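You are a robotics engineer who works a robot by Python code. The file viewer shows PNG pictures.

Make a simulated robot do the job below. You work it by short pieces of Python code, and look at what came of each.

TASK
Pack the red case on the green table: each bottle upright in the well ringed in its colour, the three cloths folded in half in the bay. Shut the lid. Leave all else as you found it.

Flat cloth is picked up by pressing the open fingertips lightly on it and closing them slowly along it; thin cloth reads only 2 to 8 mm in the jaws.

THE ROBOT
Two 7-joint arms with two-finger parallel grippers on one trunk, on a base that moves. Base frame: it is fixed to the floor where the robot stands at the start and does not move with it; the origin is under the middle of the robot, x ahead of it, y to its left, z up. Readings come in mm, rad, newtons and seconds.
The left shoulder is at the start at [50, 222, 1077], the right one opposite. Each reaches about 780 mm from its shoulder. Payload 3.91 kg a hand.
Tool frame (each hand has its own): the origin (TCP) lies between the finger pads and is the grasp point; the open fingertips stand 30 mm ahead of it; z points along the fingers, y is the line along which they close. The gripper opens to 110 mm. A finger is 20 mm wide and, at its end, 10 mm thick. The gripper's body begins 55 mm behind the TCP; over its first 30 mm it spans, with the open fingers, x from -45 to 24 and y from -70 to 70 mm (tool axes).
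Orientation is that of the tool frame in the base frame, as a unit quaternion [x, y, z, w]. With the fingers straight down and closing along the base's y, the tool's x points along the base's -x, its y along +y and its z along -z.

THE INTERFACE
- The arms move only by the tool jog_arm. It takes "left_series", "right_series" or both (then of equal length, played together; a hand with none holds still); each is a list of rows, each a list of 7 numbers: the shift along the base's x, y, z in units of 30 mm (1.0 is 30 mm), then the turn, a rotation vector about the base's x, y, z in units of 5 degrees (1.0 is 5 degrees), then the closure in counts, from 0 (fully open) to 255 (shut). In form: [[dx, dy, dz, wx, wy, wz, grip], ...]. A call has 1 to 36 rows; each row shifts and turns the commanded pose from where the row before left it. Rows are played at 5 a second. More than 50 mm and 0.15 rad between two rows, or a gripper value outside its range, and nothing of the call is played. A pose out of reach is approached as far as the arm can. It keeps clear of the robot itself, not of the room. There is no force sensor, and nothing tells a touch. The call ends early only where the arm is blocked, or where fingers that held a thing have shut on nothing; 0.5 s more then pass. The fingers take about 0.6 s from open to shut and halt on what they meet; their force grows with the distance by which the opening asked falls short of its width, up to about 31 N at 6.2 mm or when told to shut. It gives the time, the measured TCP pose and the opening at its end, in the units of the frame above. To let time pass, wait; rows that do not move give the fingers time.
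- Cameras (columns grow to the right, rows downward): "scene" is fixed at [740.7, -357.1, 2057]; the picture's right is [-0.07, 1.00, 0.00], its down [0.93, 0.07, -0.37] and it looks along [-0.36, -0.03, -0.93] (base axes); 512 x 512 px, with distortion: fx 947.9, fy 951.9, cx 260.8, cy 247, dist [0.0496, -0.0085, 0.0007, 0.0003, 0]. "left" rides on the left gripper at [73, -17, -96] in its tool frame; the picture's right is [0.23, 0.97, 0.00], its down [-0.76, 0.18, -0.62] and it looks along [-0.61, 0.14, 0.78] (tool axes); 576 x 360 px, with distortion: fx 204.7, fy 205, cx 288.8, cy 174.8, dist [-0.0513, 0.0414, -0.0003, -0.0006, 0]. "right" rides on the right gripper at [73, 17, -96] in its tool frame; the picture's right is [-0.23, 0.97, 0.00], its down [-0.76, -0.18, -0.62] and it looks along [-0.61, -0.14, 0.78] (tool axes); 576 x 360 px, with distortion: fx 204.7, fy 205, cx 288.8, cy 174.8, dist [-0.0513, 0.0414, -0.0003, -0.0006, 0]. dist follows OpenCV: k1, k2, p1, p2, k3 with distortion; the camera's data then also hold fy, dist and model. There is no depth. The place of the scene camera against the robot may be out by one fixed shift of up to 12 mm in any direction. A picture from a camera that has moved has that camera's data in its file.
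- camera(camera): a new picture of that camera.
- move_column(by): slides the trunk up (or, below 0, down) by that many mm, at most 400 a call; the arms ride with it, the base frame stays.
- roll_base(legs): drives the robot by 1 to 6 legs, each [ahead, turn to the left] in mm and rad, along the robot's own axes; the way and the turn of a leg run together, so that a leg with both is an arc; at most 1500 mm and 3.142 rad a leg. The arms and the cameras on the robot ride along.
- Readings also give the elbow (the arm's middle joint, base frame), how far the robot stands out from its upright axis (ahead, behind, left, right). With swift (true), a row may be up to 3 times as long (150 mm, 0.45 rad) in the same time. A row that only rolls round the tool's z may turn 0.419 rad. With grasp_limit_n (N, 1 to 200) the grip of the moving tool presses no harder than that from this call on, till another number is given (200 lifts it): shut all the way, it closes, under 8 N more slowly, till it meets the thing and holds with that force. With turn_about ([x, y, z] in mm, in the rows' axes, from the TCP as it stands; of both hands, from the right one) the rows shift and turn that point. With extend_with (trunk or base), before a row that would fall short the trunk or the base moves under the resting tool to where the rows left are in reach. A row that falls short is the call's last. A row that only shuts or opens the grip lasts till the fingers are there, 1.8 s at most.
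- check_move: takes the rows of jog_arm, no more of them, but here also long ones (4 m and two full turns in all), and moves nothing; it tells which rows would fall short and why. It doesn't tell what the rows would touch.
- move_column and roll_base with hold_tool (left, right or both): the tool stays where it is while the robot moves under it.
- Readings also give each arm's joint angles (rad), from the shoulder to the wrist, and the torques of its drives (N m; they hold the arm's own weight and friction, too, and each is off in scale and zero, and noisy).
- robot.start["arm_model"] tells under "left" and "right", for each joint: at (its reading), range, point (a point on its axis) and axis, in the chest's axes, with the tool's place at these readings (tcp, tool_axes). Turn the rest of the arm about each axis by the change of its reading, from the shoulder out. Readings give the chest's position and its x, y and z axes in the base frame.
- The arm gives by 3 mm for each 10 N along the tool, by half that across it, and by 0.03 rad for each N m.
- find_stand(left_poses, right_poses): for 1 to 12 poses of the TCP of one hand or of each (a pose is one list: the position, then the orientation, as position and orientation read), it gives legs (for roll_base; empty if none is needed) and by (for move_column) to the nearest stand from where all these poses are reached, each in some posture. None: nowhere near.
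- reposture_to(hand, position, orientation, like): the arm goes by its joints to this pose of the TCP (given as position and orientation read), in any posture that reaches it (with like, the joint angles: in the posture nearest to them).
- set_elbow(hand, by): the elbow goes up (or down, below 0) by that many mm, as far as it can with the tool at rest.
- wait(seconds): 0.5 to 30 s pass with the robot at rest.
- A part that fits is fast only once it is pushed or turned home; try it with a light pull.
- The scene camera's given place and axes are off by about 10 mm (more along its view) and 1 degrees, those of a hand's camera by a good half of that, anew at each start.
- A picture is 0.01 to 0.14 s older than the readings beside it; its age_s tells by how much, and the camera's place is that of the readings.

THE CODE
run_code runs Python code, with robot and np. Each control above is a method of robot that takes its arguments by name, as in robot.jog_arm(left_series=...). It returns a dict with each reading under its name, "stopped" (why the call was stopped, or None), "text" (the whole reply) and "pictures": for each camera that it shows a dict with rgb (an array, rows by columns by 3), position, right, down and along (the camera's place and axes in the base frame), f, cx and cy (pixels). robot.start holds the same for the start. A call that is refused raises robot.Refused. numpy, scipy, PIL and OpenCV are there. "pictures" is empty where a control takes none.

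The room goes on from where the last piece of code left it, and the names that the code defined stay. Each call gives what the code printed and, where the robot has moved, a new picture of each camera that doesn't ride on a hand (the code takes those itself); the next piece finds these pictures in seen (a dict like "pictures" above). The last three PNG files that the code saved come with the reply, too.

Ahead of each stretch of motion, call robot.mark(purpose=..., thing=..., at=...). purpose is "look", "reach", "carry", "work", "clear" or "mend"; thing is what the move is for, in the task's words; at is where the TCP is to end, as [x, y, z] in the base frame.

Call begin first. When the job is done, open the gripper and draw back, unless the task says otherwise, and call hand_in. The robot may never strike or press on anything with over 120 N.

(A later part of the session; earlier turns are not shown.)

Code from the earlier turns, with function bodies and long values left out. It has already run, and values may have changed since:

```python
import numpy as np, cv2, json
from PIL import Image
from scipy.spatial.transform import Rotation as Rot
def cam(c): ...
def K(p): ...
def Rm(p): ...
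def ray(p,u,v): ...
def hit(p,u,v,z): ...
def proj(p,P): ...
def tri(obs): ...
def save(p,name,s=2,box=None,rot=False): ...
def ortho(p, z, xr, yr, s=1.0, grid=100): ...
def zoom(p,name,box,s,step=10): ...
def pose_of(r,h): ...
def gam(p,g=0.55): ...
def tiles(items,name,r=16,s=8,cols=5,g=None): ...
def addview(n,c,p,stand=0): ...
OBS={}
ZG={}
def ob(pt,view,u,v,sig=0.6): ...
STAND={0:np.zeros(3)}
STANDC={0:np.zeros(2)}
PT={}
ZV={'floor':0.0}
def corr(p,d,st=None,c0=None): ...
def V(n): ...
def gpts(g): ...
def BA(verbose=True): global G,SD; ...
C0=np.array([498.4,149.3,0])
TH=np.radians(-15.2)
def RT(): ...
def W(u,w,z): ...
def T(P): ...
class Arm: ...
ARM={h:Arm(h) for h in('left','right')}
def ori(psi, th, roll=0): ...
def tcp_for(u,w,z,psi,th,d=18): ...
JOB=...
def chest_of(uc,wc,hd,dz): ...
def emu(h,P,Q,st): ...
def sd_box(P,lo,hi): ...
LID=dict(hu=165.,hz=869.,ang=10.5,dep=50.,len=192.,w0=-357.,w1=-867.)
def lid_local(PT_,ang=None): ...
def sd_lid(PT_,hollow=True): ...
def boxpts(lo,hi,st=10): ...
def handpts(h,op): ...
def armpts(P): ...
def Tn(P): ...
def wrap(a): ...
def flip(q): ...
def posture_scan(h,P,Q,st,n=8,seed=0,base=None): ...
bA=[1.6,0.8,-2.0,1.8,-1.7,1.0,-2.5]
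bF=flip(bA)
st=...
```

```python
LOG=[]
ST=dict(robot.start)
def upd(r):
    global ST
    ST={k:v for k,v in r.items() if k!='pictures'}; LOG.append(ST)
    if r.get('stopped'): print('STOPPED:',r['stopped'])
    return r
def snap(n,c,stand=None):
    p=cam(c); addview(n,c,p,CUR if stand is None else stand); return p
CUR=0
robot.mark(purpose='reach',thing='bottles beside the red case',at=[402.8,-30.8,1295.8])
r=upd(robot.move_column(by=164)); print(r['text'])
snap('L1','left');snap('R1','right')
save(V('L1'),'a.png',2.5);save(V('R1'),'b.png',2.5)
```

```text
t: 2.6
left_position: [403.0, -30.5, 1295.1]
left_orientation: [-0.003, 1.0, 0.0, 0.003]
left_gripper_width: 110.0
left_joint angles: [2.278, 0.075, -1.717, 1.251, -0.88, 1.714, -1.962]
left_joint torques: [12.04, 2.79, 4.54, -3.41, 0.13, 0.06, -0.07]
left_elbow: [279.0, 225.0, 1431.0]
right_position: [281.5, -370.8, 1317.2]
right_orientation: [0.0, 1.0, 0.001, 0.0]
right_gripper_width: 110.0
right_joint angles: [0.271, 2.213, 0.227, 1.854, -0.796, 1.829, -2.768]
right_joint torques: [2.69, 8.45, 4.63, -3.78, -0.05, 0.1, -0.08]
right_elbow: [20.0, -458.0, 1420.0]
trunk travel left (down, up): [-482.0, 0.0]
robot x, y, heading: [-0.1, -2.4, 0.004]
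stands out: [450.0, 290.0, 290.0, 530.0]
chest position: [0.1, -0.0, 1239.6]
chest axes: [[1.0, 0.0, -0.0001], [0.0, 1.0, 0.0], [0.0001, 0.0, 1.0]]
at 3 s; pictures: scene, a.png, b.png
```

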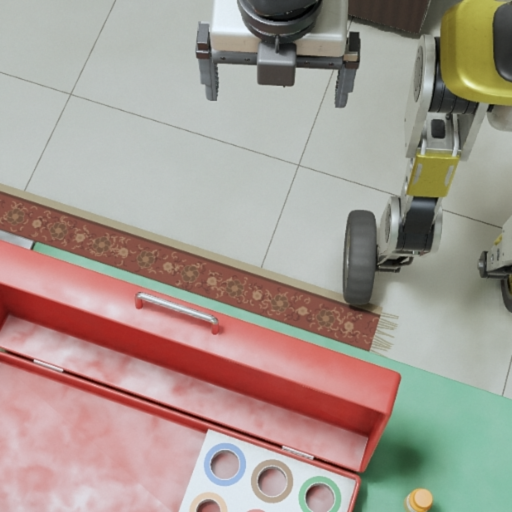

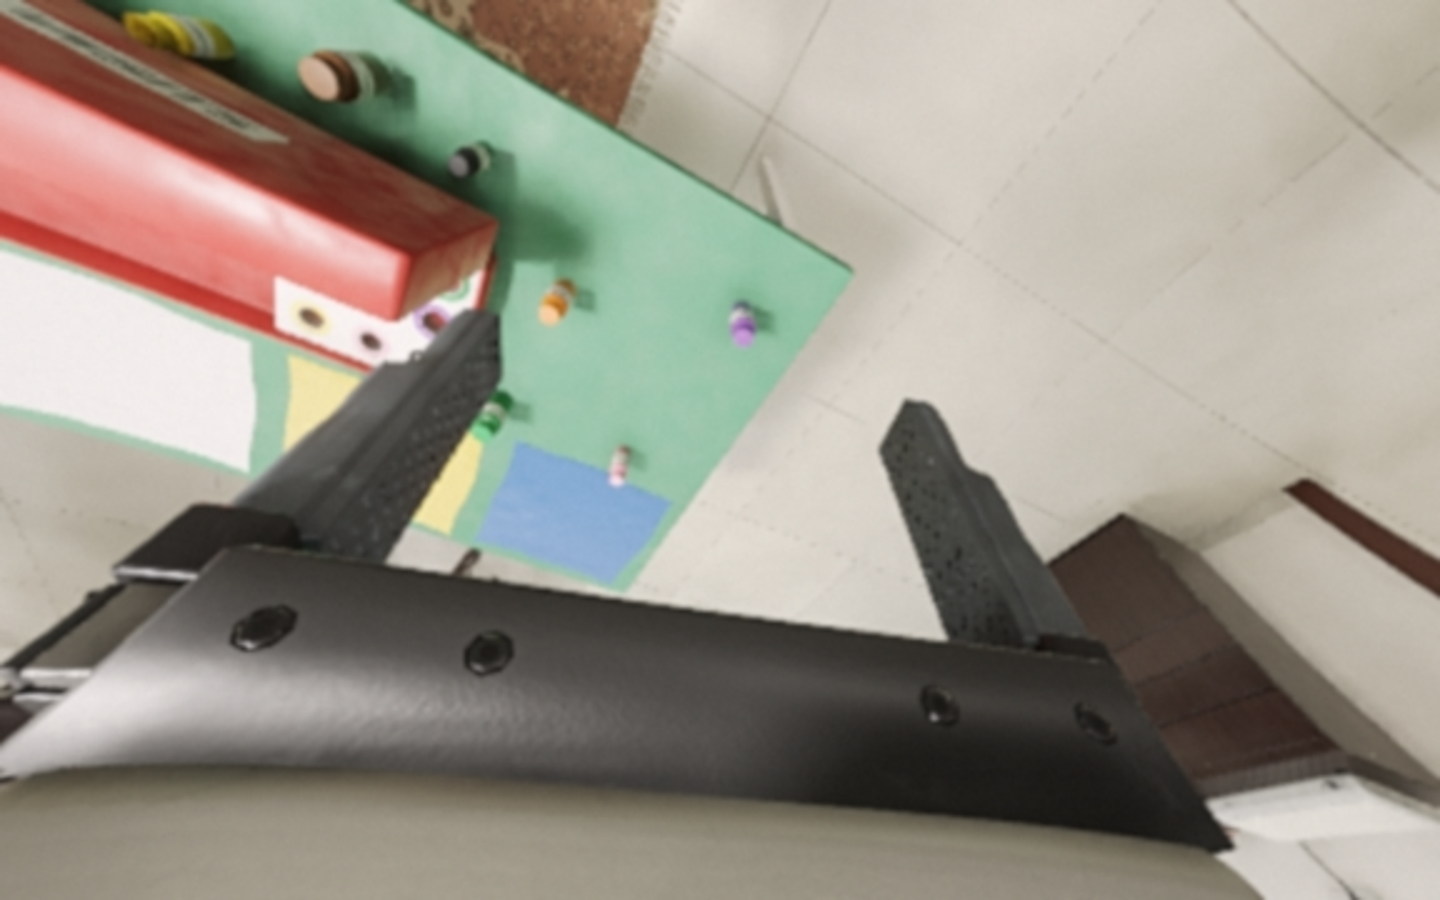

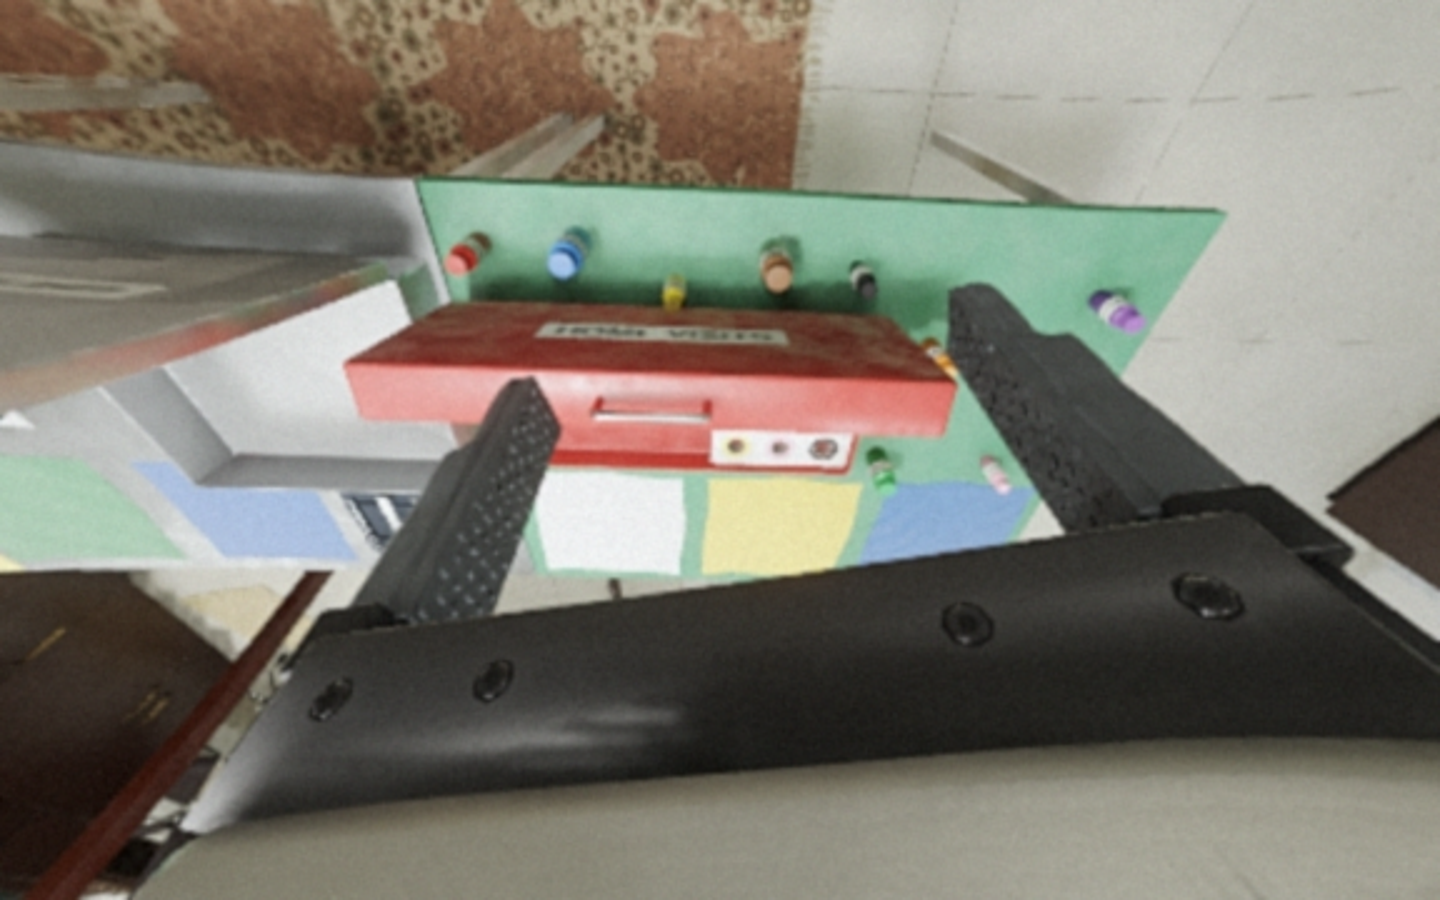

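```python
print('behind',hit(V('S0'),352,22,0),hit(V('S0'),420,38,0))
def base_pose(): return np.array(ST['robot x, y, heading'],float)
def legs_to(tx,ty,th):
    x,y,h=base_pose(); d=np.array([tx-x,ty-y]); a=np.arctan2(d[1],d[0])
    return [[0,float(wrap(a-h))],[float(np.linalg.norm(d)),0],[0,float(wrap(th-a))]]
tgt=W(-230,-420,0); legs=legs_to(tgt[0],tgt[1],TH+np.radians(-3)); print(tgt,legs)
Z=Rot.from_rotvec([0,0,TH+np.radians(-3)])
robot.mark(purpose='reach',thing='bottles beside the red case',at=list(map(float,tgt+Z.apply([403,-30,1295]))))
r=upd(robot.roll_base(legs=legs)); print(r['text'])
CUR=1; STAND[1]=np.zeros(3); STANDC[1]=base_pose()[:2]
snap('L2','left');snap('R2','right')
save(V('L2'),'a.png',2.5);save(V('R2'),'b.png',2.5)
```

```text
behind [-704.1 -207.7    0. ] [-666.6  -32.5    0. ]
[ 166.3 -195.7    0. ] [[0, -0.8639730120774702], [255.07660495384062, 0], [0, 0.542323088214502]]
t: 8.3
left_position: [540.2, -348.5, 1296.0]
left_orientation: [0.155, 0.988, 0.0, 0.003]
left_gripper_width: 110.0
left_joint angles: [2.278, 0.073, -1.714, 1.248, -0.88, 1.716, -1.962]
left_joint torques: [11.78, 2.91, 4.0, -3.34, 0.03, 0.06, -0.03]
left_elbow: [501.0, -67.0, 1431.0]
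right_position: [319.6, -633.9, 1317.8]
right_orientation: [0.156, 0.988, 0.001, 0.0]
right_gripper_width: 110.0
right_joint angles: [0.269, 2.213, 0.23, 1.85, -0.796, 1.831, -2.768]
right_joint torques: [3.71, 7.46, 4.15, -3.37, -0.17, -0.05, -0.02]
right_elbow: [45.0, -636.0, 1420.0]
trunk travel left (down, up): [-482.0, 1.0]
robot x, y, heading: [170.0, -193.9, -0.316]
stands out: [450.0, 290.0, 290.0, 530.0]
chest position: [166.8, -194.2, 1239.6]
chest axes: [[0.9509, -0.3095, 0.0002], [0.3095, 0.9509, 0.0004], [-0.0003, -0.0003, 1.0]]
at 8 s; pictures: scene, a.png, b.png
```

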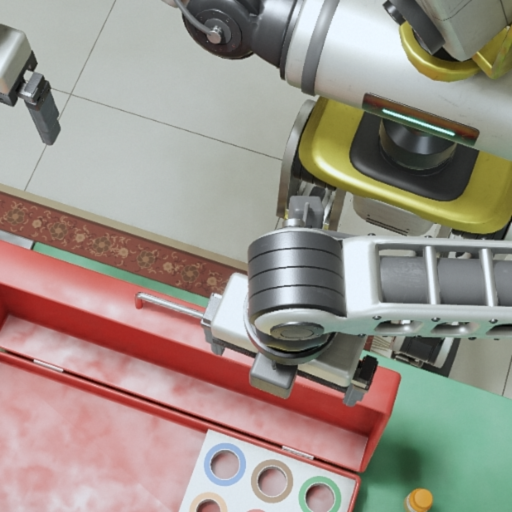

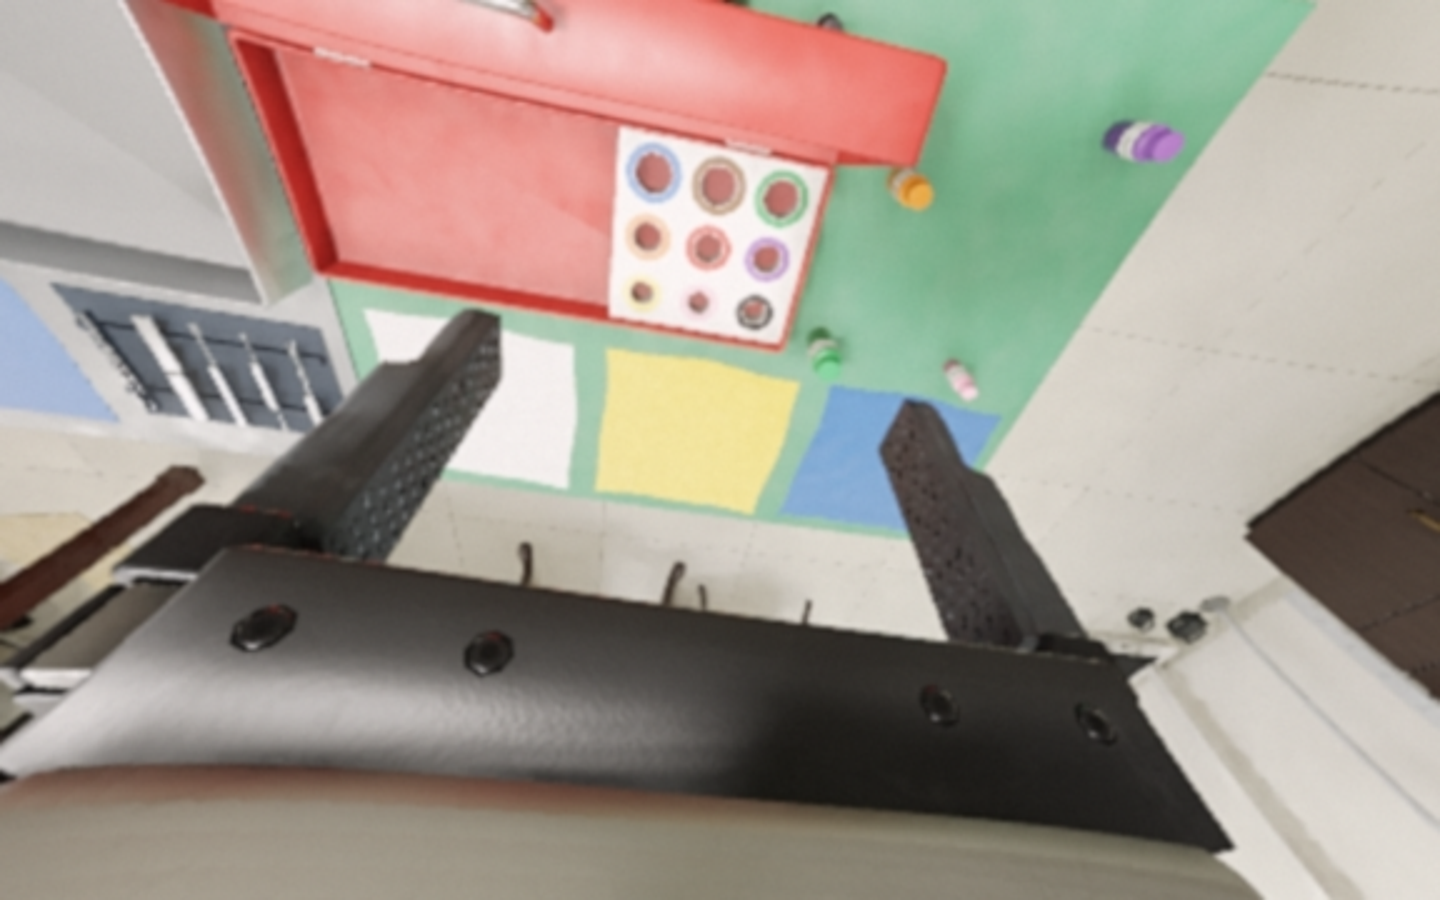

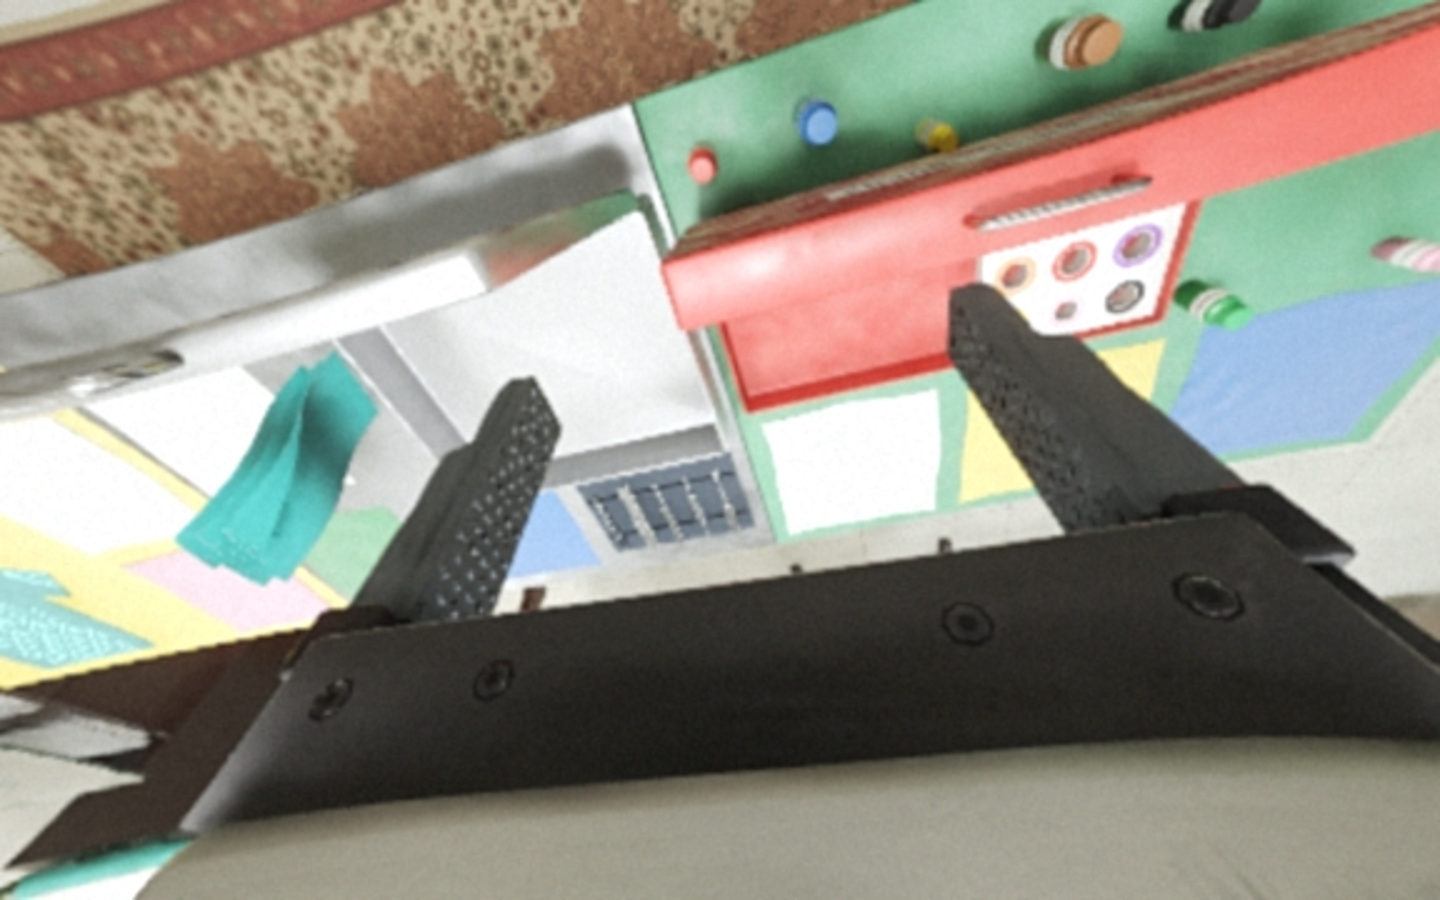

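```python
from scipy.ndimage import map_coordinates, gaussian_filter
from scipy.optimize import minimize
def samp(img,uv):
    return np.stack([map_coordinates(img[...,c],[uv[:,1],uv[:,0]],order=1,mode='nearest') for c in range(3)],1)
_up={}
def upimg(p):
    k=id(p['rgb'])
    if k not in _up:
        a=cv2.GaussianBlur(p['rgb'].astype(np.float32),(0,0),0.5)
        M=np.array([[4,0,0],[0,4,0]],float); _up[k]=cv2.warpAffine(a,M,(a.shape[1]*4,a.shape[0]*4),flags=cv2.INTER_CUBIC)
    return _up[k]
def circ(c,r,n=48,a0=0,a1=2*np.pi):
    a=np.linspace(a0,a1,n,endpoint=False); return np.array(c)+r*np.stack([np.cos(a),np.sin(a),0*a],1)
def circscore(p,c,r,mode=None):
    img=upimg(p); uv=proj(p,circ(c,r)); t=np.roll(uv,-1,0)-np.roll(uv,1,0); n=np.stack([t[:,1],-t[:,0]],1); n/=np.linalg.norm(n,axis=1)[:,None]
    n*=np.sign(((uv-uv.mean(0))*n).sum())
    o=samp(img,(uv+0.7*n)*4); i=samp(img,(uv-0.7*n)*4); d=o-i
    if mode=='brighter_out': g=np.maximum(d.sum(1),0)
    elif mode=='brighter_in': g=np.maximum(-d.sum(1),0)
    else: g=np.linalg.norm(d,axis=1)
    ok=(uv[:,0]>1)&(uv[:,0]<p['rgb'].shape[1]-2)&(uv[:,1]>1)&(uv[:,1]<p['rgb'].shape[0]-2)
    return (np.sqrt(g+4)*ok).mean()
def fitcirc(p,c,r,mode=None,rng=4,rfree=True,rs=(0,)):
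    c=np.array(c,float); best=None
    for dr in rs:
      for dx in np.arange(-rng,rng+.1,max(1,rng/4)):
        for dy in np.arange(-rng,rng+.1,max(1,rng/4)):
            s=circscore(p,c+[dx,dy,0],r+dr,mode)
            if best is None or s>best[0]: best=(s,dx,dy,dr)
    f=lambda x:-circscore(p,c+[x[0],x[1],0],r+(x[2] if rfree else 0),mode)
    x0=np.array(best[1:],float)
    o=minimize(f,x0,method='Nelder-Mead',options=dict(initial_simplex=np.vstack([x0,x0+np.eye(3)*0.7]),xatol=0.03,fatol=1e-3))
    return c+[o.x[0],o.x[1],0],r+(o.x[2] if rfree else 0),-o.fun
def drawtiles(items,name,s=8,r=18,cols=6,g=None):
    # items: (view, centre3d, [polylines 3d], label)
    ims=[]
    for p,c,lines,lab in items:
        u,v=proj(p,c)[0]; u0,v0=int(round(u))-r,int(round(v))-r
        M=np.array([[s,0,-u0*s],[0,s,-v0*s]],float)
        im=cv2.warpAffine(gam(p,g) if g else p['rgb'],M,(int(2*r*s),int(2*r*s)),flags=cv2.INTER_CUBIC)
        for L in lines:
            for q in (proj(p,L)-[u0,v0])*s:
                if abs(q).max()<5000: cv2.circle(im,(int(round(q[0])),int(round(q[1]))),1,(0,255,255),-1)
        cv2.putText(im,lab,(3,12),0,0.42,(255,0,255),1); im[0]=255; im[:,0]=255; ims.append(im)
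    while len(ims)%cols: ims.append(np.zeros_like(ims[0]))
    Image.fromarray(np.vstack([np.hstack(ims[i:i+cols]) for i in range(0,len(ims),cols)])).save(name)
WN=['green','brown','blue','purple','red','orange','black','pink','yellow']
WR={}
L2px=dict(blue=(655,173),brown=(718,185),green=(782,198),orange=(647,237),red=(708,247),purple=(767,259),yellow=(642,292),pink=(698,302),black=(755,312))
items=[]
r0=dict(blue=26,brown=26,green=25,orange=23,red=23,purple=23,yellow=20,pink=20,black=20)
for n in WN:
    p=V('L2'); c=hit(p,L2px[n][0]/2.5-.3,L2px[n][1]/2.5-.3,858)
    c,rr,sc=fitcirc(p,c,r0[n],'brighter_out',2); WR[n]=rr
    print(n,T(c),round(rr,1),round(sc,1)); items.append((p,c,[circ(c,rr,24)],n)); PT['W'+n]=c
    ob('W'+n,'L2',*proj(p,c)[0],0.35); ZG['W'+n]='rack'
ZV['rack']=858
for v,ns in (('S0',['green','brown','blue']),('R2',['purple','red','orange','black','pink']),('R1',['black','pink','yellow']),('L1',['pink','yellow'])):
    for n in ns:
        p=V(v); c,rr,sc=fitcirc(p,PT['W'+n],WR[n],'brighter_out',8,rfree=(v=='S0'))
        print(v,n,T(c),round(rr,1),round(sc,1)); items.append((p,c,[circ(c,rr,24)],v+n))
        ob('W'+n,v,*proj(p,c)[0],0.3 if v=='S0' else 0.5)
drawtiles(items,'a.png',s=5,r=24)
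```

```text
green [ 206.8 -401.1  858. ] 26.0 10.4
brown [ 206.8 -462.7  858. ] 25.9 10.8
blue [ 206.8 -524.8  858. ] 25.9 8.8
purple [ 266.7 -401.   858. ] 23.1 9.2
red [ 266.5 -462.9  858. ] 22.9 10.1
orange [ 267.1 -524.7  858. ] 23.0 7.1
black [ 326.7 -400.8  858. ] 20.5 13.7
pink [ 326.3 -463.5  858. ] 11.0 12.3
yellow [ 325.9 -525.3  858. ] 11.4 12.4
S0 green [ 210.7 -398.6  858. ] 26.6 7.8
S0 brown [ 210.5 -461.3  858. ] 26.5 11.7
S0 blue [ 210.3 -524.   858. ] 26.6 9.7
R2 purple [ 263.7 -407.1  858. ] 23.1 9.9
R2 red [ 263.4 -469.3  858. ] 22.9 11.0
R2 orange [ 258.3 -522.6  858. ] 23.0 6.1
R2 black [ 323.3 -407.2  858. ] 20.5 14.8
R2 pink [ 323.  -470.4  858. ] 11.0 12.5
R1 black [ 322.6 -403.3  858. ] 20.5 13.2
R1 pink [ 321.7 -465.9  858. ] 11.0 12.4
R1 yellow [ 320.9 -528.5  858. ] 11.4 13.3
L1 pink [ 323.5 -456.6  858. ] 11.0 14.3
L1 yellow [ 323.4 -517.7  858. ] 11.4 13.2
at 8 s; pictures: a.png
```

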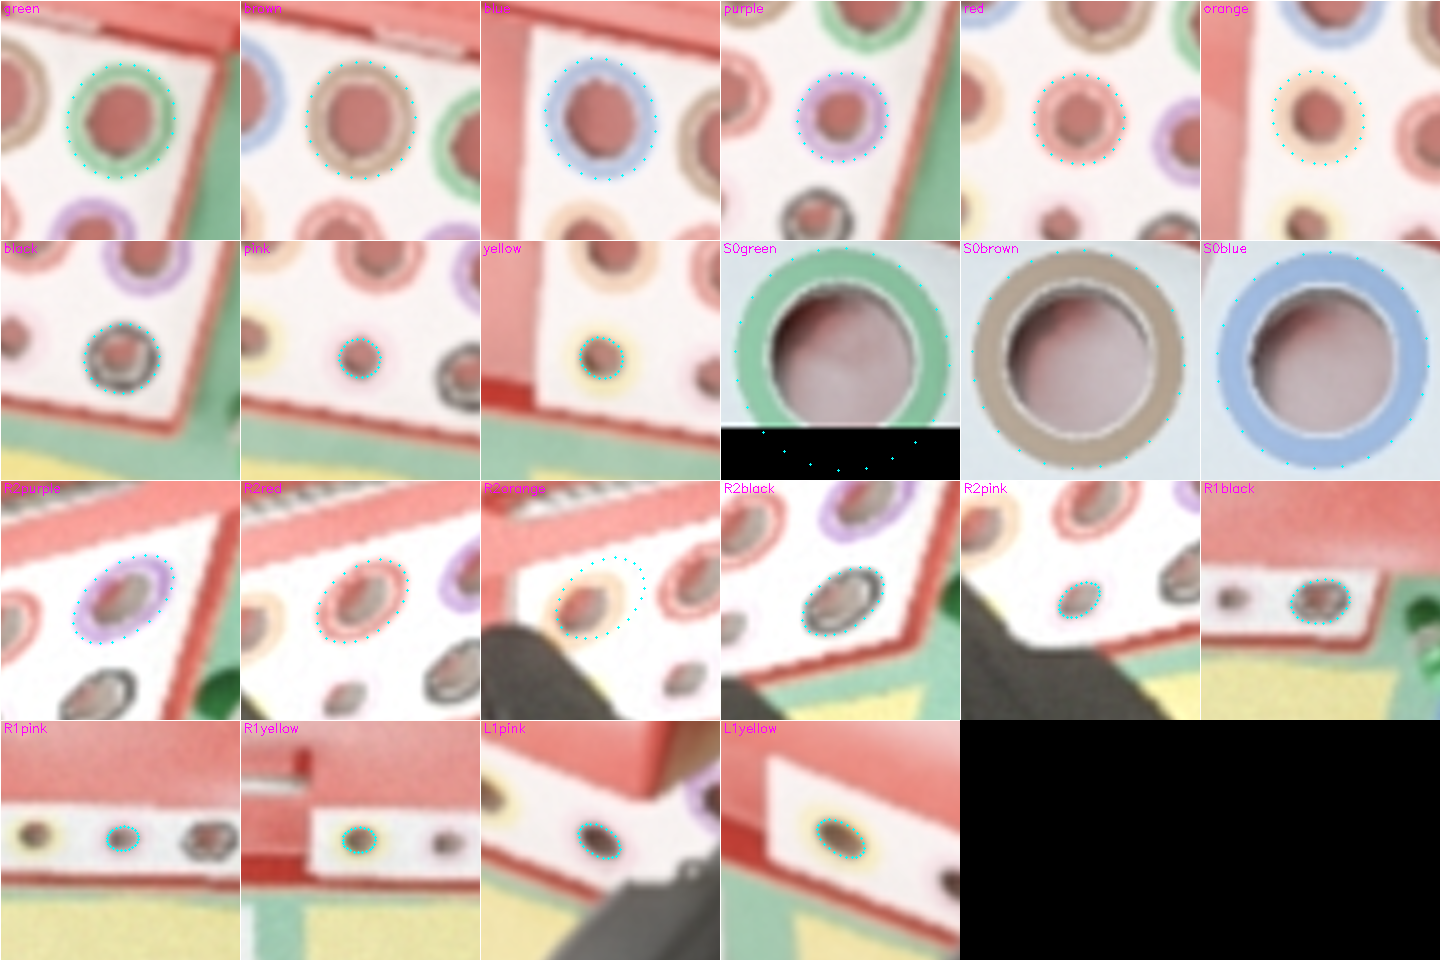

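```python
del OBS[('Worange','R2')]
def o25(pt,view,x,y,sig=0.7): ob(pt,view,x/2.5-.3,y/2.5-.3,sig)
for n,d in dict(purple=dict(L1=(743,336),R1=(1134,324),L2=(1168,144)),orange=dict(L1=(551,314),L2=(919,195)),black=dict(L1=(461,166),R1=(869,288)),
   brown=dict(L1=(319,78),R1=(779,278),R2=(1103,40)),blue=dict(R1=(563,264),R2=(821,124)),red=dict(R1=(457,265),R2=(702,168)),yellow=dict(R2=(947,140),R1=(674,304)),
   green=dict(L2=(828,368),R1=(886,487),R2=(1239,317)),pink=dict(L1=(617,480),L2=(969,392),R1=(1005,488)),tcL=dict(L1=(854,270),R1=(1227,212)),tcR=dict(R1=(416,180),R2=(637,103)),
   tcFL=dict(L1=(625,591),R2=(1368,441)),tile1=dict(L1=(769,119),R1=(933,94)),tile2=dict(L1=(958,243),R1=(1190,101)),
   yc1=dict(L1=(288,355),L2=(608,349),R1=(709,479)),yc2=dict(L2=(800,382),R1=(863,484),R2=(1166,338)),wc1=dict(L1=(250,341),L2=(574,346),R1=(684,478),R2=(938,390)),
   wc2=dict(L2=(363,309),R2=(762,424)),bc1=dict(L1=(517,442),L2=(832,385)),bc2=dict(L1=(671,501),L2=(1002,415),R1=(1033,488))).items():
    for v,q in d.items(): o25(n,v,*q)
ob('blue','R0',203.6,137.2);ob('red','R0',148.4,136.4);ob('yellow','R0',262.8,155.6);ob('green','L0',168.5,213.2);ob('pink','L0',237.2,232.5)
ZG.update({k:'table' for k in('tcFL',)}); ZG.update({k:'cloth' for k in('yc1','yc2','wc1','wc2','bc1','bc2')})
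BA()
for n in PT: print(n,T(PT[n]),SD.get(n))
```

```text
cost 43.746794953569974 n 288
scene [-0.05, 0.39, 0.54] [ -2.2  -1.7 -12.2] sd [0.41, 0.33, 0.22] [7.2 8.7 3.8]
left [0.45, -0.13, 0.06] [ 4.7 -5.1  2.8] sd [0.14, 0.1, 0.08] [0.3 0.6 1.7]
right [-1.0, 0.12, -0.06] [-4.4 -2.4  6.1] sd [0.12, 0.08, 0.08] [0.2 0.6 1.7]
G [  9.5  55.6  29.8  22.7 -62.9  25.2  45.9] Z {'floor': 0.0, 'table': 818.3, 'rack': 848.0, 'cloth': 820.6} st {0: [0.0, 0.0, 0.0], 1: [1.3, 1.0, -0.6]}
black [  75.7 -396.7  880.4] [1.6 0.9 2.5]
brown [  60.7 -498.   895. ] [1.4 0.9 2. ]
label [ 100.1 -491.7  935.4] [1.5 1.2 2.1]
lidBL [ 115.4 -358.   861.9] [3.1 1.9 4.4]
lidRL [ 131.4 -358.2 1056. ] [2.  1.5 2.3]
lidTL [  81.8 -359.8 1048.6] [1.8 1.5 2.3]
orange [ 174.2 -281.1  886. ] [1.8 0.9 2.4]
postL [ 104.  -567.  1057.2] [2.2 1.5 2.7]
postR [ 103.7 -657.2 1058.1] [2.2 1.8 2.8]
purple [ 98.7 -90.7 887.3] [2.  1.4 2.5]
tcL [ -1.   -2.9 818.3] [1.9 1.9 2.8]
tcR [  -0.9 -884.8  818.3] [1.6 2.  2.8]
tile1 [-36.3 -66.5   0. ] [3.3 2.2 0.5]
tile2 [-35.3 529.5   0. ] [3.6 3.2 0.5]
Wgreen [ 209.3 -399.5  848. ] [1.8 1.  2.6]
Wbrown [ 209.  -462.5  848. ] [1.7 1.  2.6]
Wblue [ 208.6 -525.6  848. ] [1.7 1.  2.6]
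Wpurple [ 270.2 -399.6  848. ] [2.  1.2 2.5]
Wred [ 269.8 -462.8  848. ] [2.  1.2 2.5]
Worange [ 270.3 -525.8  848. ] [2.  1.4 2.6]
Wblack [ 331.2 -399.8  848. ] [2.2 1.2 2.5]
Wpink [ 330.7 -463.7  848. ] [2.1 1.2 2.5]
Wyellow [ 330.3 -526.6  847.9] [2.1 1.4 2.5]
bc1 [ 424.  -273.2  820.6] [3.5 2.  3.2]
bc2 [426.3 -29.5 820.6] [3.9 2.4 3.2]
blue [  53.8 -720.7  895.5] [1.8 1.5 3.6]
green [ 360.3 -309.5  893.2] [2.7 1.4 2.7]
pink [ 366.3 -132.1  882.4] [3.7 1.5 3.5]
red [  59.6 -831.7  889.9] [1.7 2.2 3.6]
tcFL [695.2  -2.2 818.3] [6.2 2.9 2.8]
wc1 [ 425.8 -605.   820.6] [2.9 2.  3.2]
wc2 [ 421.1 -854.3  820.6] [3.  2.8 3.2]
yc1 [ 423.5 -564.1  820.6] [3.1 2.1 3.2]
yc2 [ 426.2 -316.1  820.6] [3.4 1.9 3.2]
yellow [  99.8 -610.2  883.4] [2.2 1.2 4. ]
at 8 s; pictures: none, as the robot has not moved
```

```python
SZ=dict(green='L',brown='L',blue='L',purple='M',red='M',orange='M',black='S',pink='S',yellow='S')
DIM=dict(L=dict(rb=16,hb=58,rc=12.5,hc=63,h=76),M=dict(rb=13,hb=53,rc=10.3,hc=58,h=70),S=dict(rb=10.5,hb=48,rc=8.3,hc=52,h=63))
def bmodel(n,c=None,R=None):
    d=DIM[SZ[n]]; c=np.array([*PT[n][:2],ZV['table']]) if c is None else np.array(c)
    ls=[circ([0,0,0],d['rb'],20),circ([0,0,d['hb']],d['rb'],20),circ([0,0,d['hc']],d['rc'],20),circ([0,0,d['h']],d['rc'],20)]
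    return [c+(l if R is None else R.apply(l)) for l in ls]
it=[]
for v,n in(('L0','brown'),('R0','brown'),('R0','blue'),('R2','green'),('R0','purple'),('L2','purple'),('R0','red'),('L0','orange'),('L0','black'),('R0','black'),('L1','yellow'),('R2','pink')):
    it.append((V(v),PT[n]-[0,0,32],bmodel(n),v+n))
drawtiles(it[:1],'b.png',s=8,r=50,cols=1,g=0.7)
drawtiles(it[1:],'a.png',s=8,r=24,cols=4,g=0.7)
```

```text
at 8 s; pictures: b.png, a.png
```

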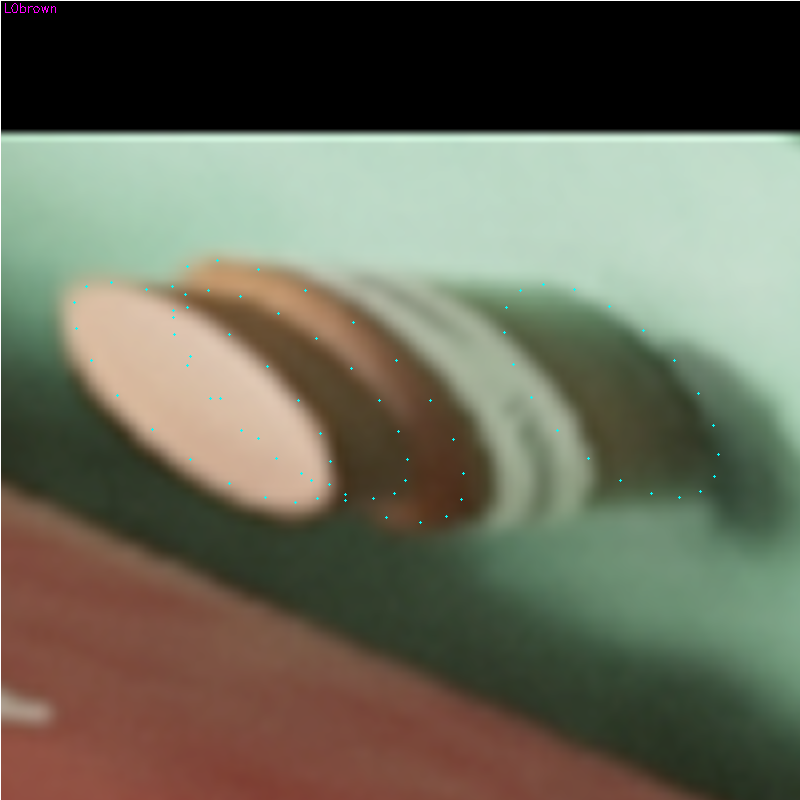

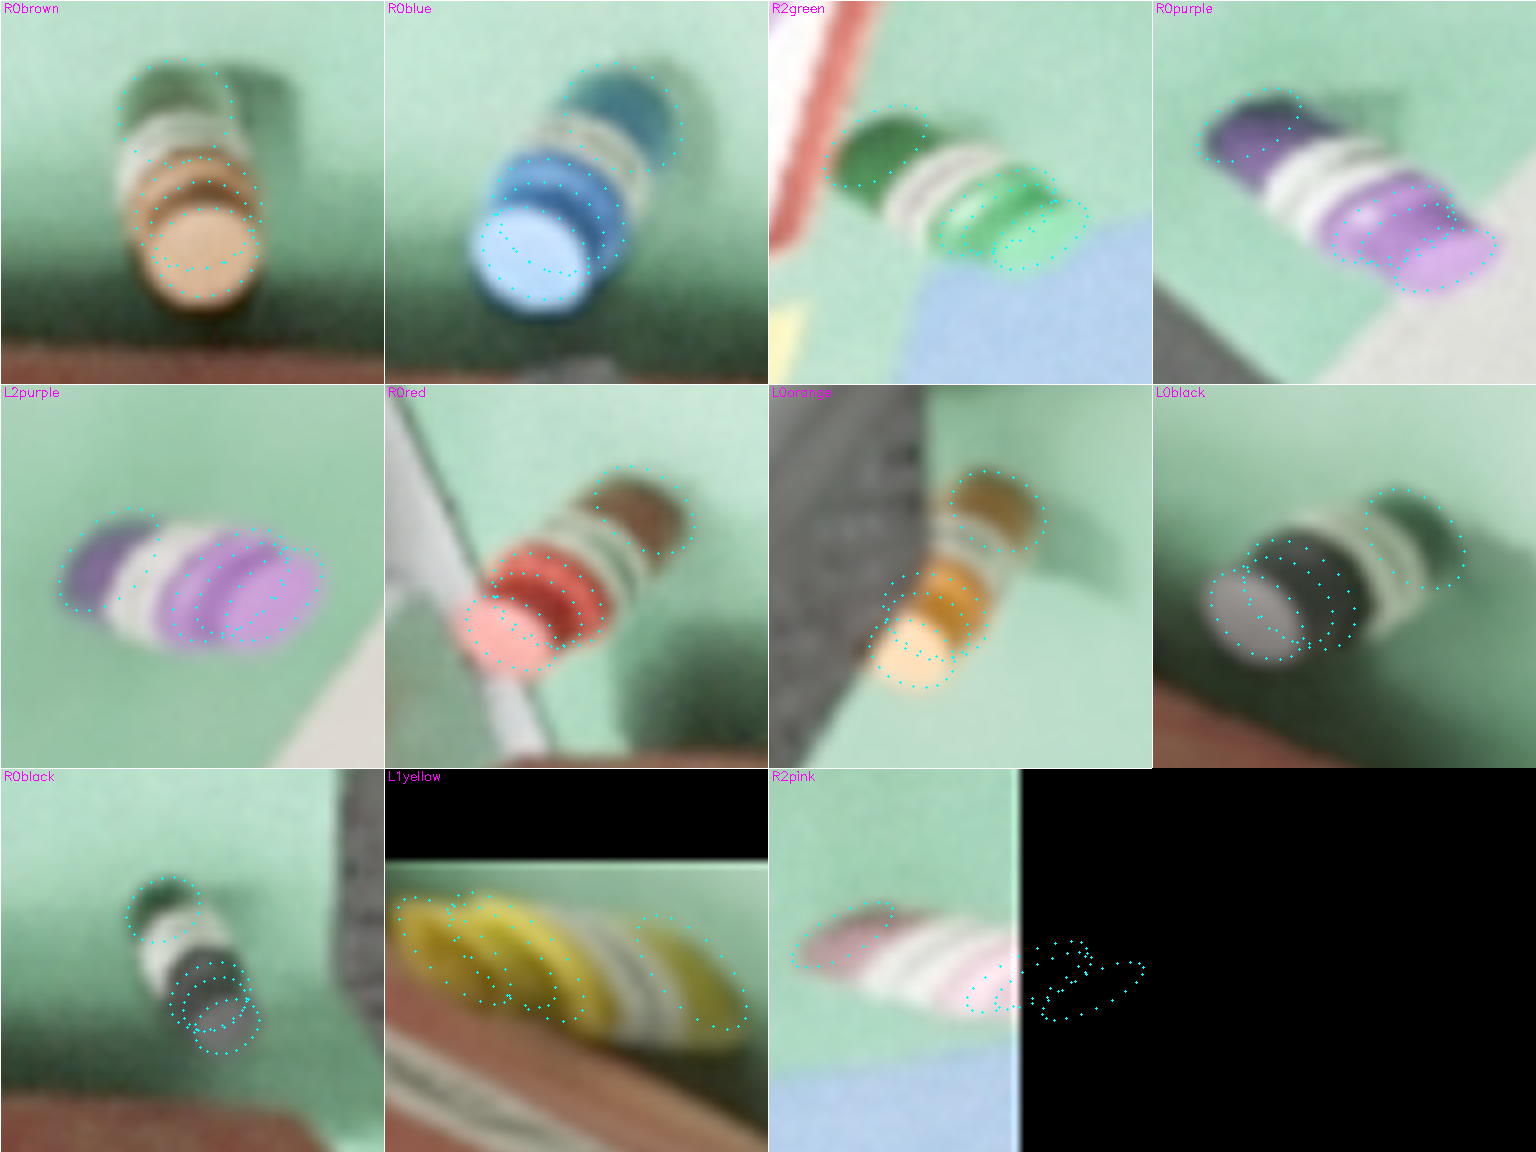

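```python
DIM=dict(L=dict(rb=16.5,hb=57,rc=13.2,hc=61,h=76.5),M=dict(rb=13.5,hb=52,rc=10.8,hc=56,h=69.5),S=dict(rb=10.7,hb=47,rc=8.6,hc=51,h=63))
def t25(*a):
    P,e=tri([(V(v),x/2.5-.3,y/2.5-.3) for v,x,y in a]); return T(P),np.round(e,1)
def hitw(p,u,v,w):
    o=T(p['position']); d=RT().inv().apply(ray(p,u,v)); return o+d*(w-o[1])/d[1]
def hitu(p,u,v,uu):
    o=T(p['position']); d=RT().inv().apply(ray(p,u,v)); return o+d*(uu-o[0])/d[0]
print('grey lid hinge end',t25(('R2',630,192),('R1',385,260),('R0',108*2.5,137*2.5)))
print('grey hinge',t25(('R2',640,210),('R1',400,282),('R0',115*2.5,145*2.5)))
for w in(-895,-910): print('grey top',hitw(V('R2'),470/2.5,255/2.5,w),hitw(V('R2'),488/2.5,290/2.5,w))
print('case FR top',t25(('L2',318,272),('R2',750,412)))
print('case FL top',t25(('L2',783,350),('R2',1166,320),('R1',850,472)))
print('lid TR outer',t25(('R0',66.6*2.5,206.4*2.5),('R1',345,364),('R2',664,263)))
print('lid TR rim',t25(('R0',82.4*2.5,233*2.5),('R1',359,417),('R2',683,330)))
print('lid TL outer',t25(('L1',412,255),('L2',946,60),('R1',955,378)))
print('lid TL rim',t25(('L1',403,319),('L2',917,167),('R1',946,436)))
print('handle',t25(('R1',597,413),('R2',980,225),('S0',139*2.5,295*2.5)),t25(('R1',707,417),('R2',1146,182),('S0',215.5*2.5,320*2.5)))
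print('hinge',t25(('L2',748,147),('S0',297.5*2.5,452.5*2.5)),t25(('L2',341,58),('S0',48*2.5,365.3*2.5)))
print('case BL top',t25(('L2',836,165),('S0',360*2.5,475*2.5)))
Image.fromarray(ortho(V('L2'),819,(400,1250),(-1100,200),1,100)).save('a.png')
```

```text
grey lid hinge end (array([  57.6, -901.2,  897.3]), array([1.7, 3. , 1.8]))
grey hinge (array([  77.5, -897.5,  895.9]), array([1.4, 4.2, 2.9]))
grey top [   3.  -895.  1216.8] [  16.5 -895.  1218.6]
grey top [   8.5 -910.  1190.7] [  23.9 -910.  1192.7]
case FR top (array([ 360.8, -859.9,  865.6]), array([0.1, 0.1]))
case FL top (array([ 363.5, -358.4,  863.1]), array([0.9, 2.1, 2. ]))
lid TR outer (array([  79.7, -861.4, 1053.2]), array([1.1, 0.8, 0.5]))
lid TR rim (array([ 127.4, -863.3, 1062.9]), array([0.5, 1. , 1.1]))
lid TL outer (array([  82.4, -359.2, 1045.1]), array([1.5, 0.9, 1.8]))
lid TL rim (array([ 132.1, -355.6, 1055.1]), array([2.9, 0.9, 2.4]))
handle (array([  99.9, -656.3, 1082.2]), array([1.5, 2. , 1.5])) (array([  99.8, -567.4, 1085.1]), array([0.7, 1. , 0.9]))
hinge (array([ 168. , -442.5,  864.9]), array([0., 0.])) (array([ 166.6, -781.1,  870.7]), array([0.5, 0.5]))
case BL top (array([ 168.1, -359.7,  861.6]), array([0.8, 0.8]))
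at 8 s; pictures: a.png
```

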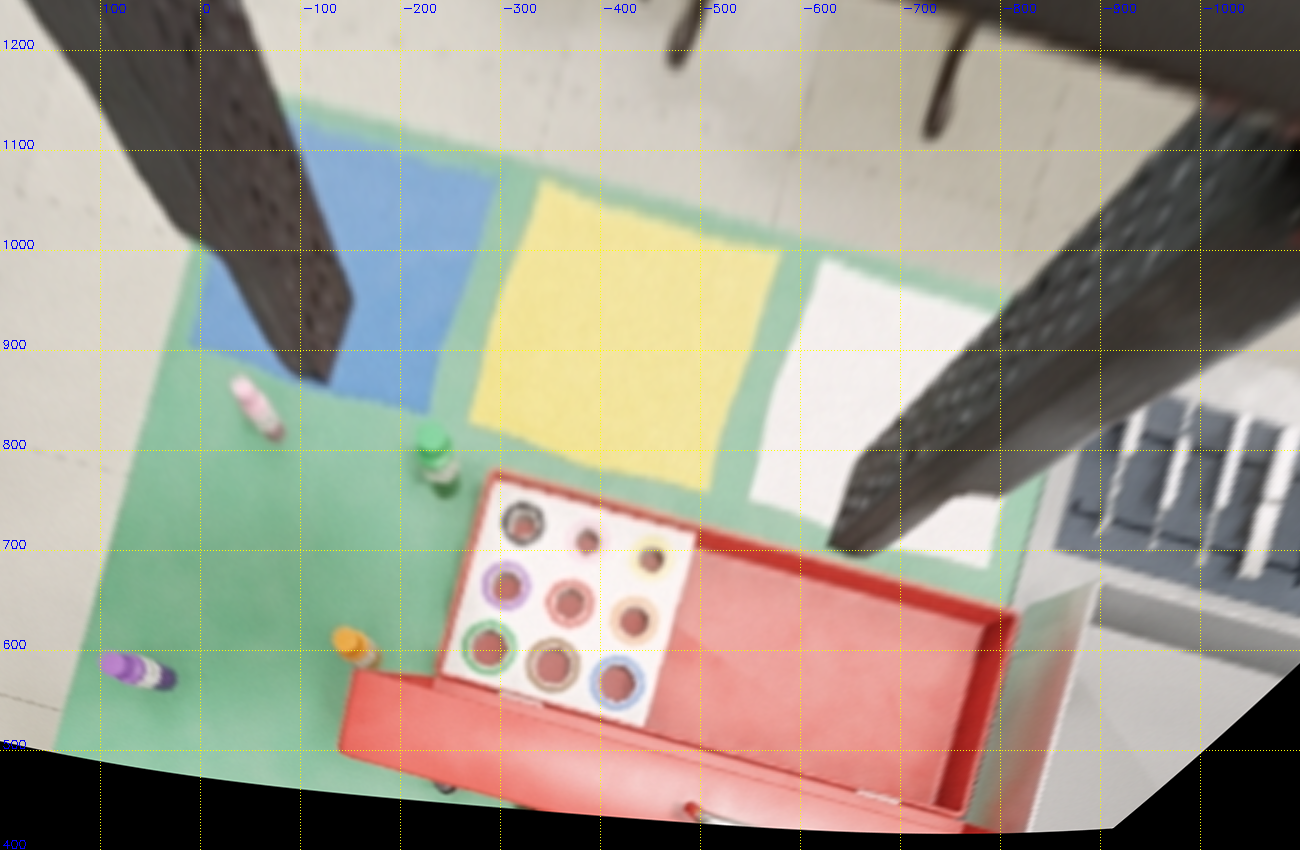

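```python
LID.update(hu=166.,hz=868.,ang=10.6,dep=50.,len=195.,w0=-357.,w1=-863.)
ZT=818.3; ZR=848.
BOT={n:T(PT[n])[:2] for n in WN}; BZ={n:ZT for n in WN}
def sd_cyl(P,c,r,z0,z1):
    d=np.stack([np.linalg.norm(P[:,:2]-c,axis=1)-r,np.abs(P[:,2]-(z0+z1)/2)-(z1-z0)/2],1)
    return np.linalg.norm(np.maximum(d,0),axis=1)+np.minimum(d.max(1),0)
def sd_grey(P):
    a=np.radians(10.5);du=P[:,0]-80;dz=P[:,2]-896
    Lc=np.stack([-du*np.sin(a)+dz*np.cos(a),P[:,1],-du*np.cos(a)-dz*np.sin(a)],-1)
    return np.minimum(sd_box(Lc,[0,-1350,0],[330,-895,24]),sd_box(P,[78,-1350,818],[410,-895,897]))
def sd_case(P):
    return np.min([sd_box(P,[168,-863,818],[174,-357,867]),sd_box(P,[359,-863,818],[365,-357,867]),sd_box(P,[168,-363,818],[365,-357,867]),sd_box(P,[168,-863,818],[365,-857,867]),
      sd_box(P,[168,-560,818],[365,-357,ZR]),sd_box(P,[168,-863,818],[365,-357,823])],0)
def obstacles(P,skip=()):
    o={'lid':sd_lid(P),'grey':sd_grey(P),'case':sd_case(P),'table':sd_box(P,[0,-1800,797],[697,0,ZT])}
    for n in BOT:
        if n in skip: continue
        d=DIM[SZ[n]]; o[n]=np.minimum(sd_cyl(P,BOT[n],d['rb'],BZ[n],BZ[n]+d['hc']),sd_cyl(P,BOT[n],d['rc'],BZ[n],BZ[n]+d['h']))
    return {k:v for k,v in o.items() if k not in skip}
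def chest():
    return np.array(ST['chest position'],float),Rot.from_matrix(np.array(ST['chest axes']).T)
def cur(h): return pose_of(ST,h)
GR={'left':110.,'right':110.}   # commanded openings
def cnt(op): return float(np.clip(255*(1-op/110.),0,255))
def blend(X,rad,n=400):
    # polyline with rounded corners, X rows: pos(3), rot(3)*scale, grip
    pts=[X[0]]
    for i in range(1,len(X)-1):
        a,b,c=X[i-1],X[i],X[i+1]; la=np.linalg.norm((b-a)[:6])+1e-9; lb=np.linalg.norm((c-b)[:6])+1e-9
        ra=min(rad[i],la*(0.5 if i>1 else 0.95)); rb=min(rad[i],lb*(0.5 if i<len(X)-2 else 0.95))
        p0=b+(a-b)*ra/la; p2=b+(c-b)*rb/lb
        for t in np.linspace(0,1,14): pts.append((1-t)**2*p0+2*t*(1-t)*b+t*t*p2)
    pts.append(X[-1]); pts=np.array(pts)
    s=np.concatenate([[0],np.cumsum(np.linalg.norm(np.diff(pts[:,:6],axis=0),axis=1)+1e-6)]); ss=np.linspace(0,s[-1],n)
    return np.stack([np.interp(ss,s,pts[:,k]) for k in range(X.shape[1])],1)
def plan(h,wps,vmax=42,wmax=0.13,acc=14,rad=50,off=(0,0,0),start=None,vend=0,nrows=None,vfin=None):
    # wps: (point in base frame for the tool point 'off', Rot, opening or None[, radius])
    P0,Q0=cur(h) if start is None else start[:2]; g=GR[h] if start is None or len(start)<3 else start[2]; off=np.array(off,float)
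    X=[np.concatenate([P0+Q0.apply(off),[0,0,0],[g]])]; rr=[0]; SC=150.
    for w in wps:
        if len(w)>2 and w[2] is not None: g=w[2]
        X.append(np.concatenate([w[0],(w[1]*Q0.inv()).as_rotvec()*SC,[g]])); rr.append(w[3] if len(w)>3 else rad)
    D=blend(np.array(X),rr); Qs=Rot.from_rotvec(D[:,3:6]/SC)*Q0; Ps=D[:,:3]-Qs.apply(off)
    dp=np.linalg.norm(np.diff(Ps,axis=0),axis=1); dr=(Qs[1:]*Qs[:-1].inv()).magnitude()
    ds=np.maximum(np.maximum(dp,dr*vmax/wmax),1e-6); s=np.concatenate([[0],np.cumsum(ds)])
    tv=np.diff(Ps,axis=0)/ds[:,None]; kap=np.concatenate([[0],np.linalg.norm(np.diff(tv,axis=0),axis=1)/ds[1:],[0]])
    kap=np.convolve(kap,np.ones(7)/7,'same')
    v=np.minimum(vmax,np.sqrt(acc*1.3/np.maximum(kap,1e-6))); v[0]=acc*0.25; v[-1]=max(vend,acc*0.15)
    if vfin: v[s>s[-1]-vfin[0]]=np.minimum(v[s>s[-1]-vfin[0]],vfin[1])
    for i in range(1,len(v)): v[i]=min(v[i],np.sqrt(v[i-1]**2+2*acc*ds[i-1]))
    for i in range(len(v)-2,-1,-1): v[i]=min(v[i],np.sqrt(v[i+1]**2+2*acc*ds[i]))
    t=np.concatenate([[0],np.cumsum(ds/((v[1:]+v[:-1])/2))]); N=max(int(np.ceil(t[-1])),nrows or 1)
    tt=np.linspace(0,t[-1],N+1); Dn=np.stack([np.interp(tt,t,D[:,k]) for k in range(7)],1)
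    Qn=Rot.from_rotvec(Dn[:,3:6]/SC)*Q0; Pn=Dn[:,:3]-Qn.apply(off)
    return dict(h=h,P=Pn,Q=Qn,g=Dn[:,6])
def rows(pl):
    dP=np.diff(pl['P'],axis=0)/30; dR=np.degrees((pl['Q'][1:]*pl['Q'][:-1].inv()).as_rotvec())/5
    return [[*map(float,np.round(a,4)),*map(float,np.round(b,4)),round(cnt(g),1)] for a,b,g in zip(dP,dR,pl['g'][1:])]
NULL=0.0
def simul(pl,held=None,skip=(),q=None,verbose=True,op=None):
    h=pl['h']; a=ARM[h]; c,Z=chest(); q=np.array(ST[h+'_joint angles'] if q is None else q,float); best={}; mg=(9,0,0); err=0; els=[]
    for i in range(len(pl['P'])):
        P,Q=pl['P'][i],pl['Q'][i]
        q,e=a.ik(Z.inv().apply(P-c),(Z.inv()*Q).as_matrix(),q,30,null=NULL); err=max(err,e)
        m=np.minimum(q-a.rg[:,0],a.rg[:,1]-q)
        if m.min()<mg[0]: mg=(round(float(m.min()),2),int(m.argmin())+1,i)
        PP=a.fk(q)[2]; els.append(T(Z.apply(PP[3])+c)); f,b=handpts(h,op or max(pl['g'][i],0))
        parts={'fing':(Tn(P+Q.apply(f)),0),'body':(Tn(P+Q.apply(b)),0),'arm':(Tn(Z.apply(armpts(PP))+c),45)}
        if held is not None: parts['held']=(Tn(P+Q.apply(held)),0)
        for pn,(X,r_) in parts.items():
            for k,v in obstacles(X,skip).items():
                d=v.min()-r_
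                if (pn,k) not in best or d<best[(pn,k)][0]: best[(pn,k)]=(d,i)
    if verbose:
        print(f' {h} rows',len(pl['P'])-1,'ikerr',round(err,1),'margin',mg,'q',np.round(q,2).tolist(),'elbow',els[-1])
        print('  ',[f'{k[0]}-{k[1]}:{v[0]:.0f}@{v[1]}' for k,v in sorted(best.items(),key=lambda x:x[1][0]) if v[0]<30])
    pl['q']=q; pl['els']=np.array(els); return best
def chk(*pls):
    t=robot.check_move(**{p['h']+'_series':rows(p) for p in pls})['text']; print('  check:',t); return t
def show(h):
    P,Q=cur(h); print(f' {h} t={ST["t"]} tcp',T(P),'w',ST[h+'_gripper_width'],'q',ST[h+'_joint angles'],'elbow',T(ST[h+'_elbow']),'chestz',ST['chest position'][2])
def go(*pls,**kw):
    r=upd(robot.jog_arm(**{p['h']+'_series':rows(p) for p in pls},**kw))
    for p in pls:
        GR[p['h']]=float(p['g'][-1]); show(p['h']); P,Q=cur(p['h'])
        print('   off by',RT().inv().apply(P-p['P'][-1]),np.degrees((Q*p['Q'][-1].inv()).as_rotvec()))
    for k in r:
        if 'short' in k or 'block' in k: print(k,r[k])
    return r
def mark(purpose,thing,P): robot.mark(purpose=purpose,thing=thing,at=[round(float(x),1) for x in P])
TIP=np.array([0,0,30.])
# left arm: joint path into the flipped wrist posture above the purple bottle
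Q=ori(-15,12); Pt=W(*BOT['purple'],ZT+58)-Q.apply([0,0,190]); P=Pt-Q.apply(TIP)
c,Z=chest(); a=ARM['left']; q0=np.array(ST['left_joint angles'])
for seed in ([1.9,1.2,-2.0,2.1,1.2,-1.2,0.5],[2.2,1.2,-2.0,2.1,1.4,-1.2,0.5],[1.6,1.2,-2.0,2.1,1.2,-1.2,0.5]):
    q,e=a.ik(Z.inv().apply(P-c),(Z.inv()*Q).as_matrix(),seed); print(np.round(q,2),e,T(Z.apply(a.fk(q)[2][3])+c))
print(T(P))
for t in np.linspace(0,1,9):
    tt,R,PP,_=a.fk(q0+(q-q0)*t); print(T(Z.apply(tt)+c),T(Z.apply(PP[5])+c))
```

```text
[ 2.1  1.9 -1.9  2.5  1.6 -1.6  0.4] 0.0787183358511247 [-209.5   93.8 1200. ]
[ 2.3  1.9 -2.   2.5  1.6 -1.7  0.4] 0.000757196647631497 [-203.9   91.4 1181.3]
[ 2.1  1.9 -1.9  2.5  1.6 -1.6  0.4] 0.003336553637231446 [-209.6   93.9 1200.4]
[  54.5  -78.9 1091.5]
[ 170.6 -469.5 1296.3] [ 169.6 -469.5 1486.3]
[ 162.8 -491.5 1318.6] [ 190.  -393.7 1479.2]
[ 176.2 -487.8 1376.4] [ 197.4 -319.7 1462.4]
[ 220.6 -438.6 1432.3] [ 191.9 -250.9 1437.7]
[ 277.6 -345.4 1443.2] [ 174.  -190.2 1407.4]
[ 310.  -233.7 1388. ] [ 145.3 -140.1 1373.7]
[ 284.9 -139.5 1281.6] [ 107.6 -102.6 1339.3]
[ 193.   -88.1 1167.5] [  63.7  -78.7 1306.4]
[  54.5  -78.9 1091.5] [  16.4  -68.7 1277.4]
at 8 s; pictures: none, as the robot has not moved
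```

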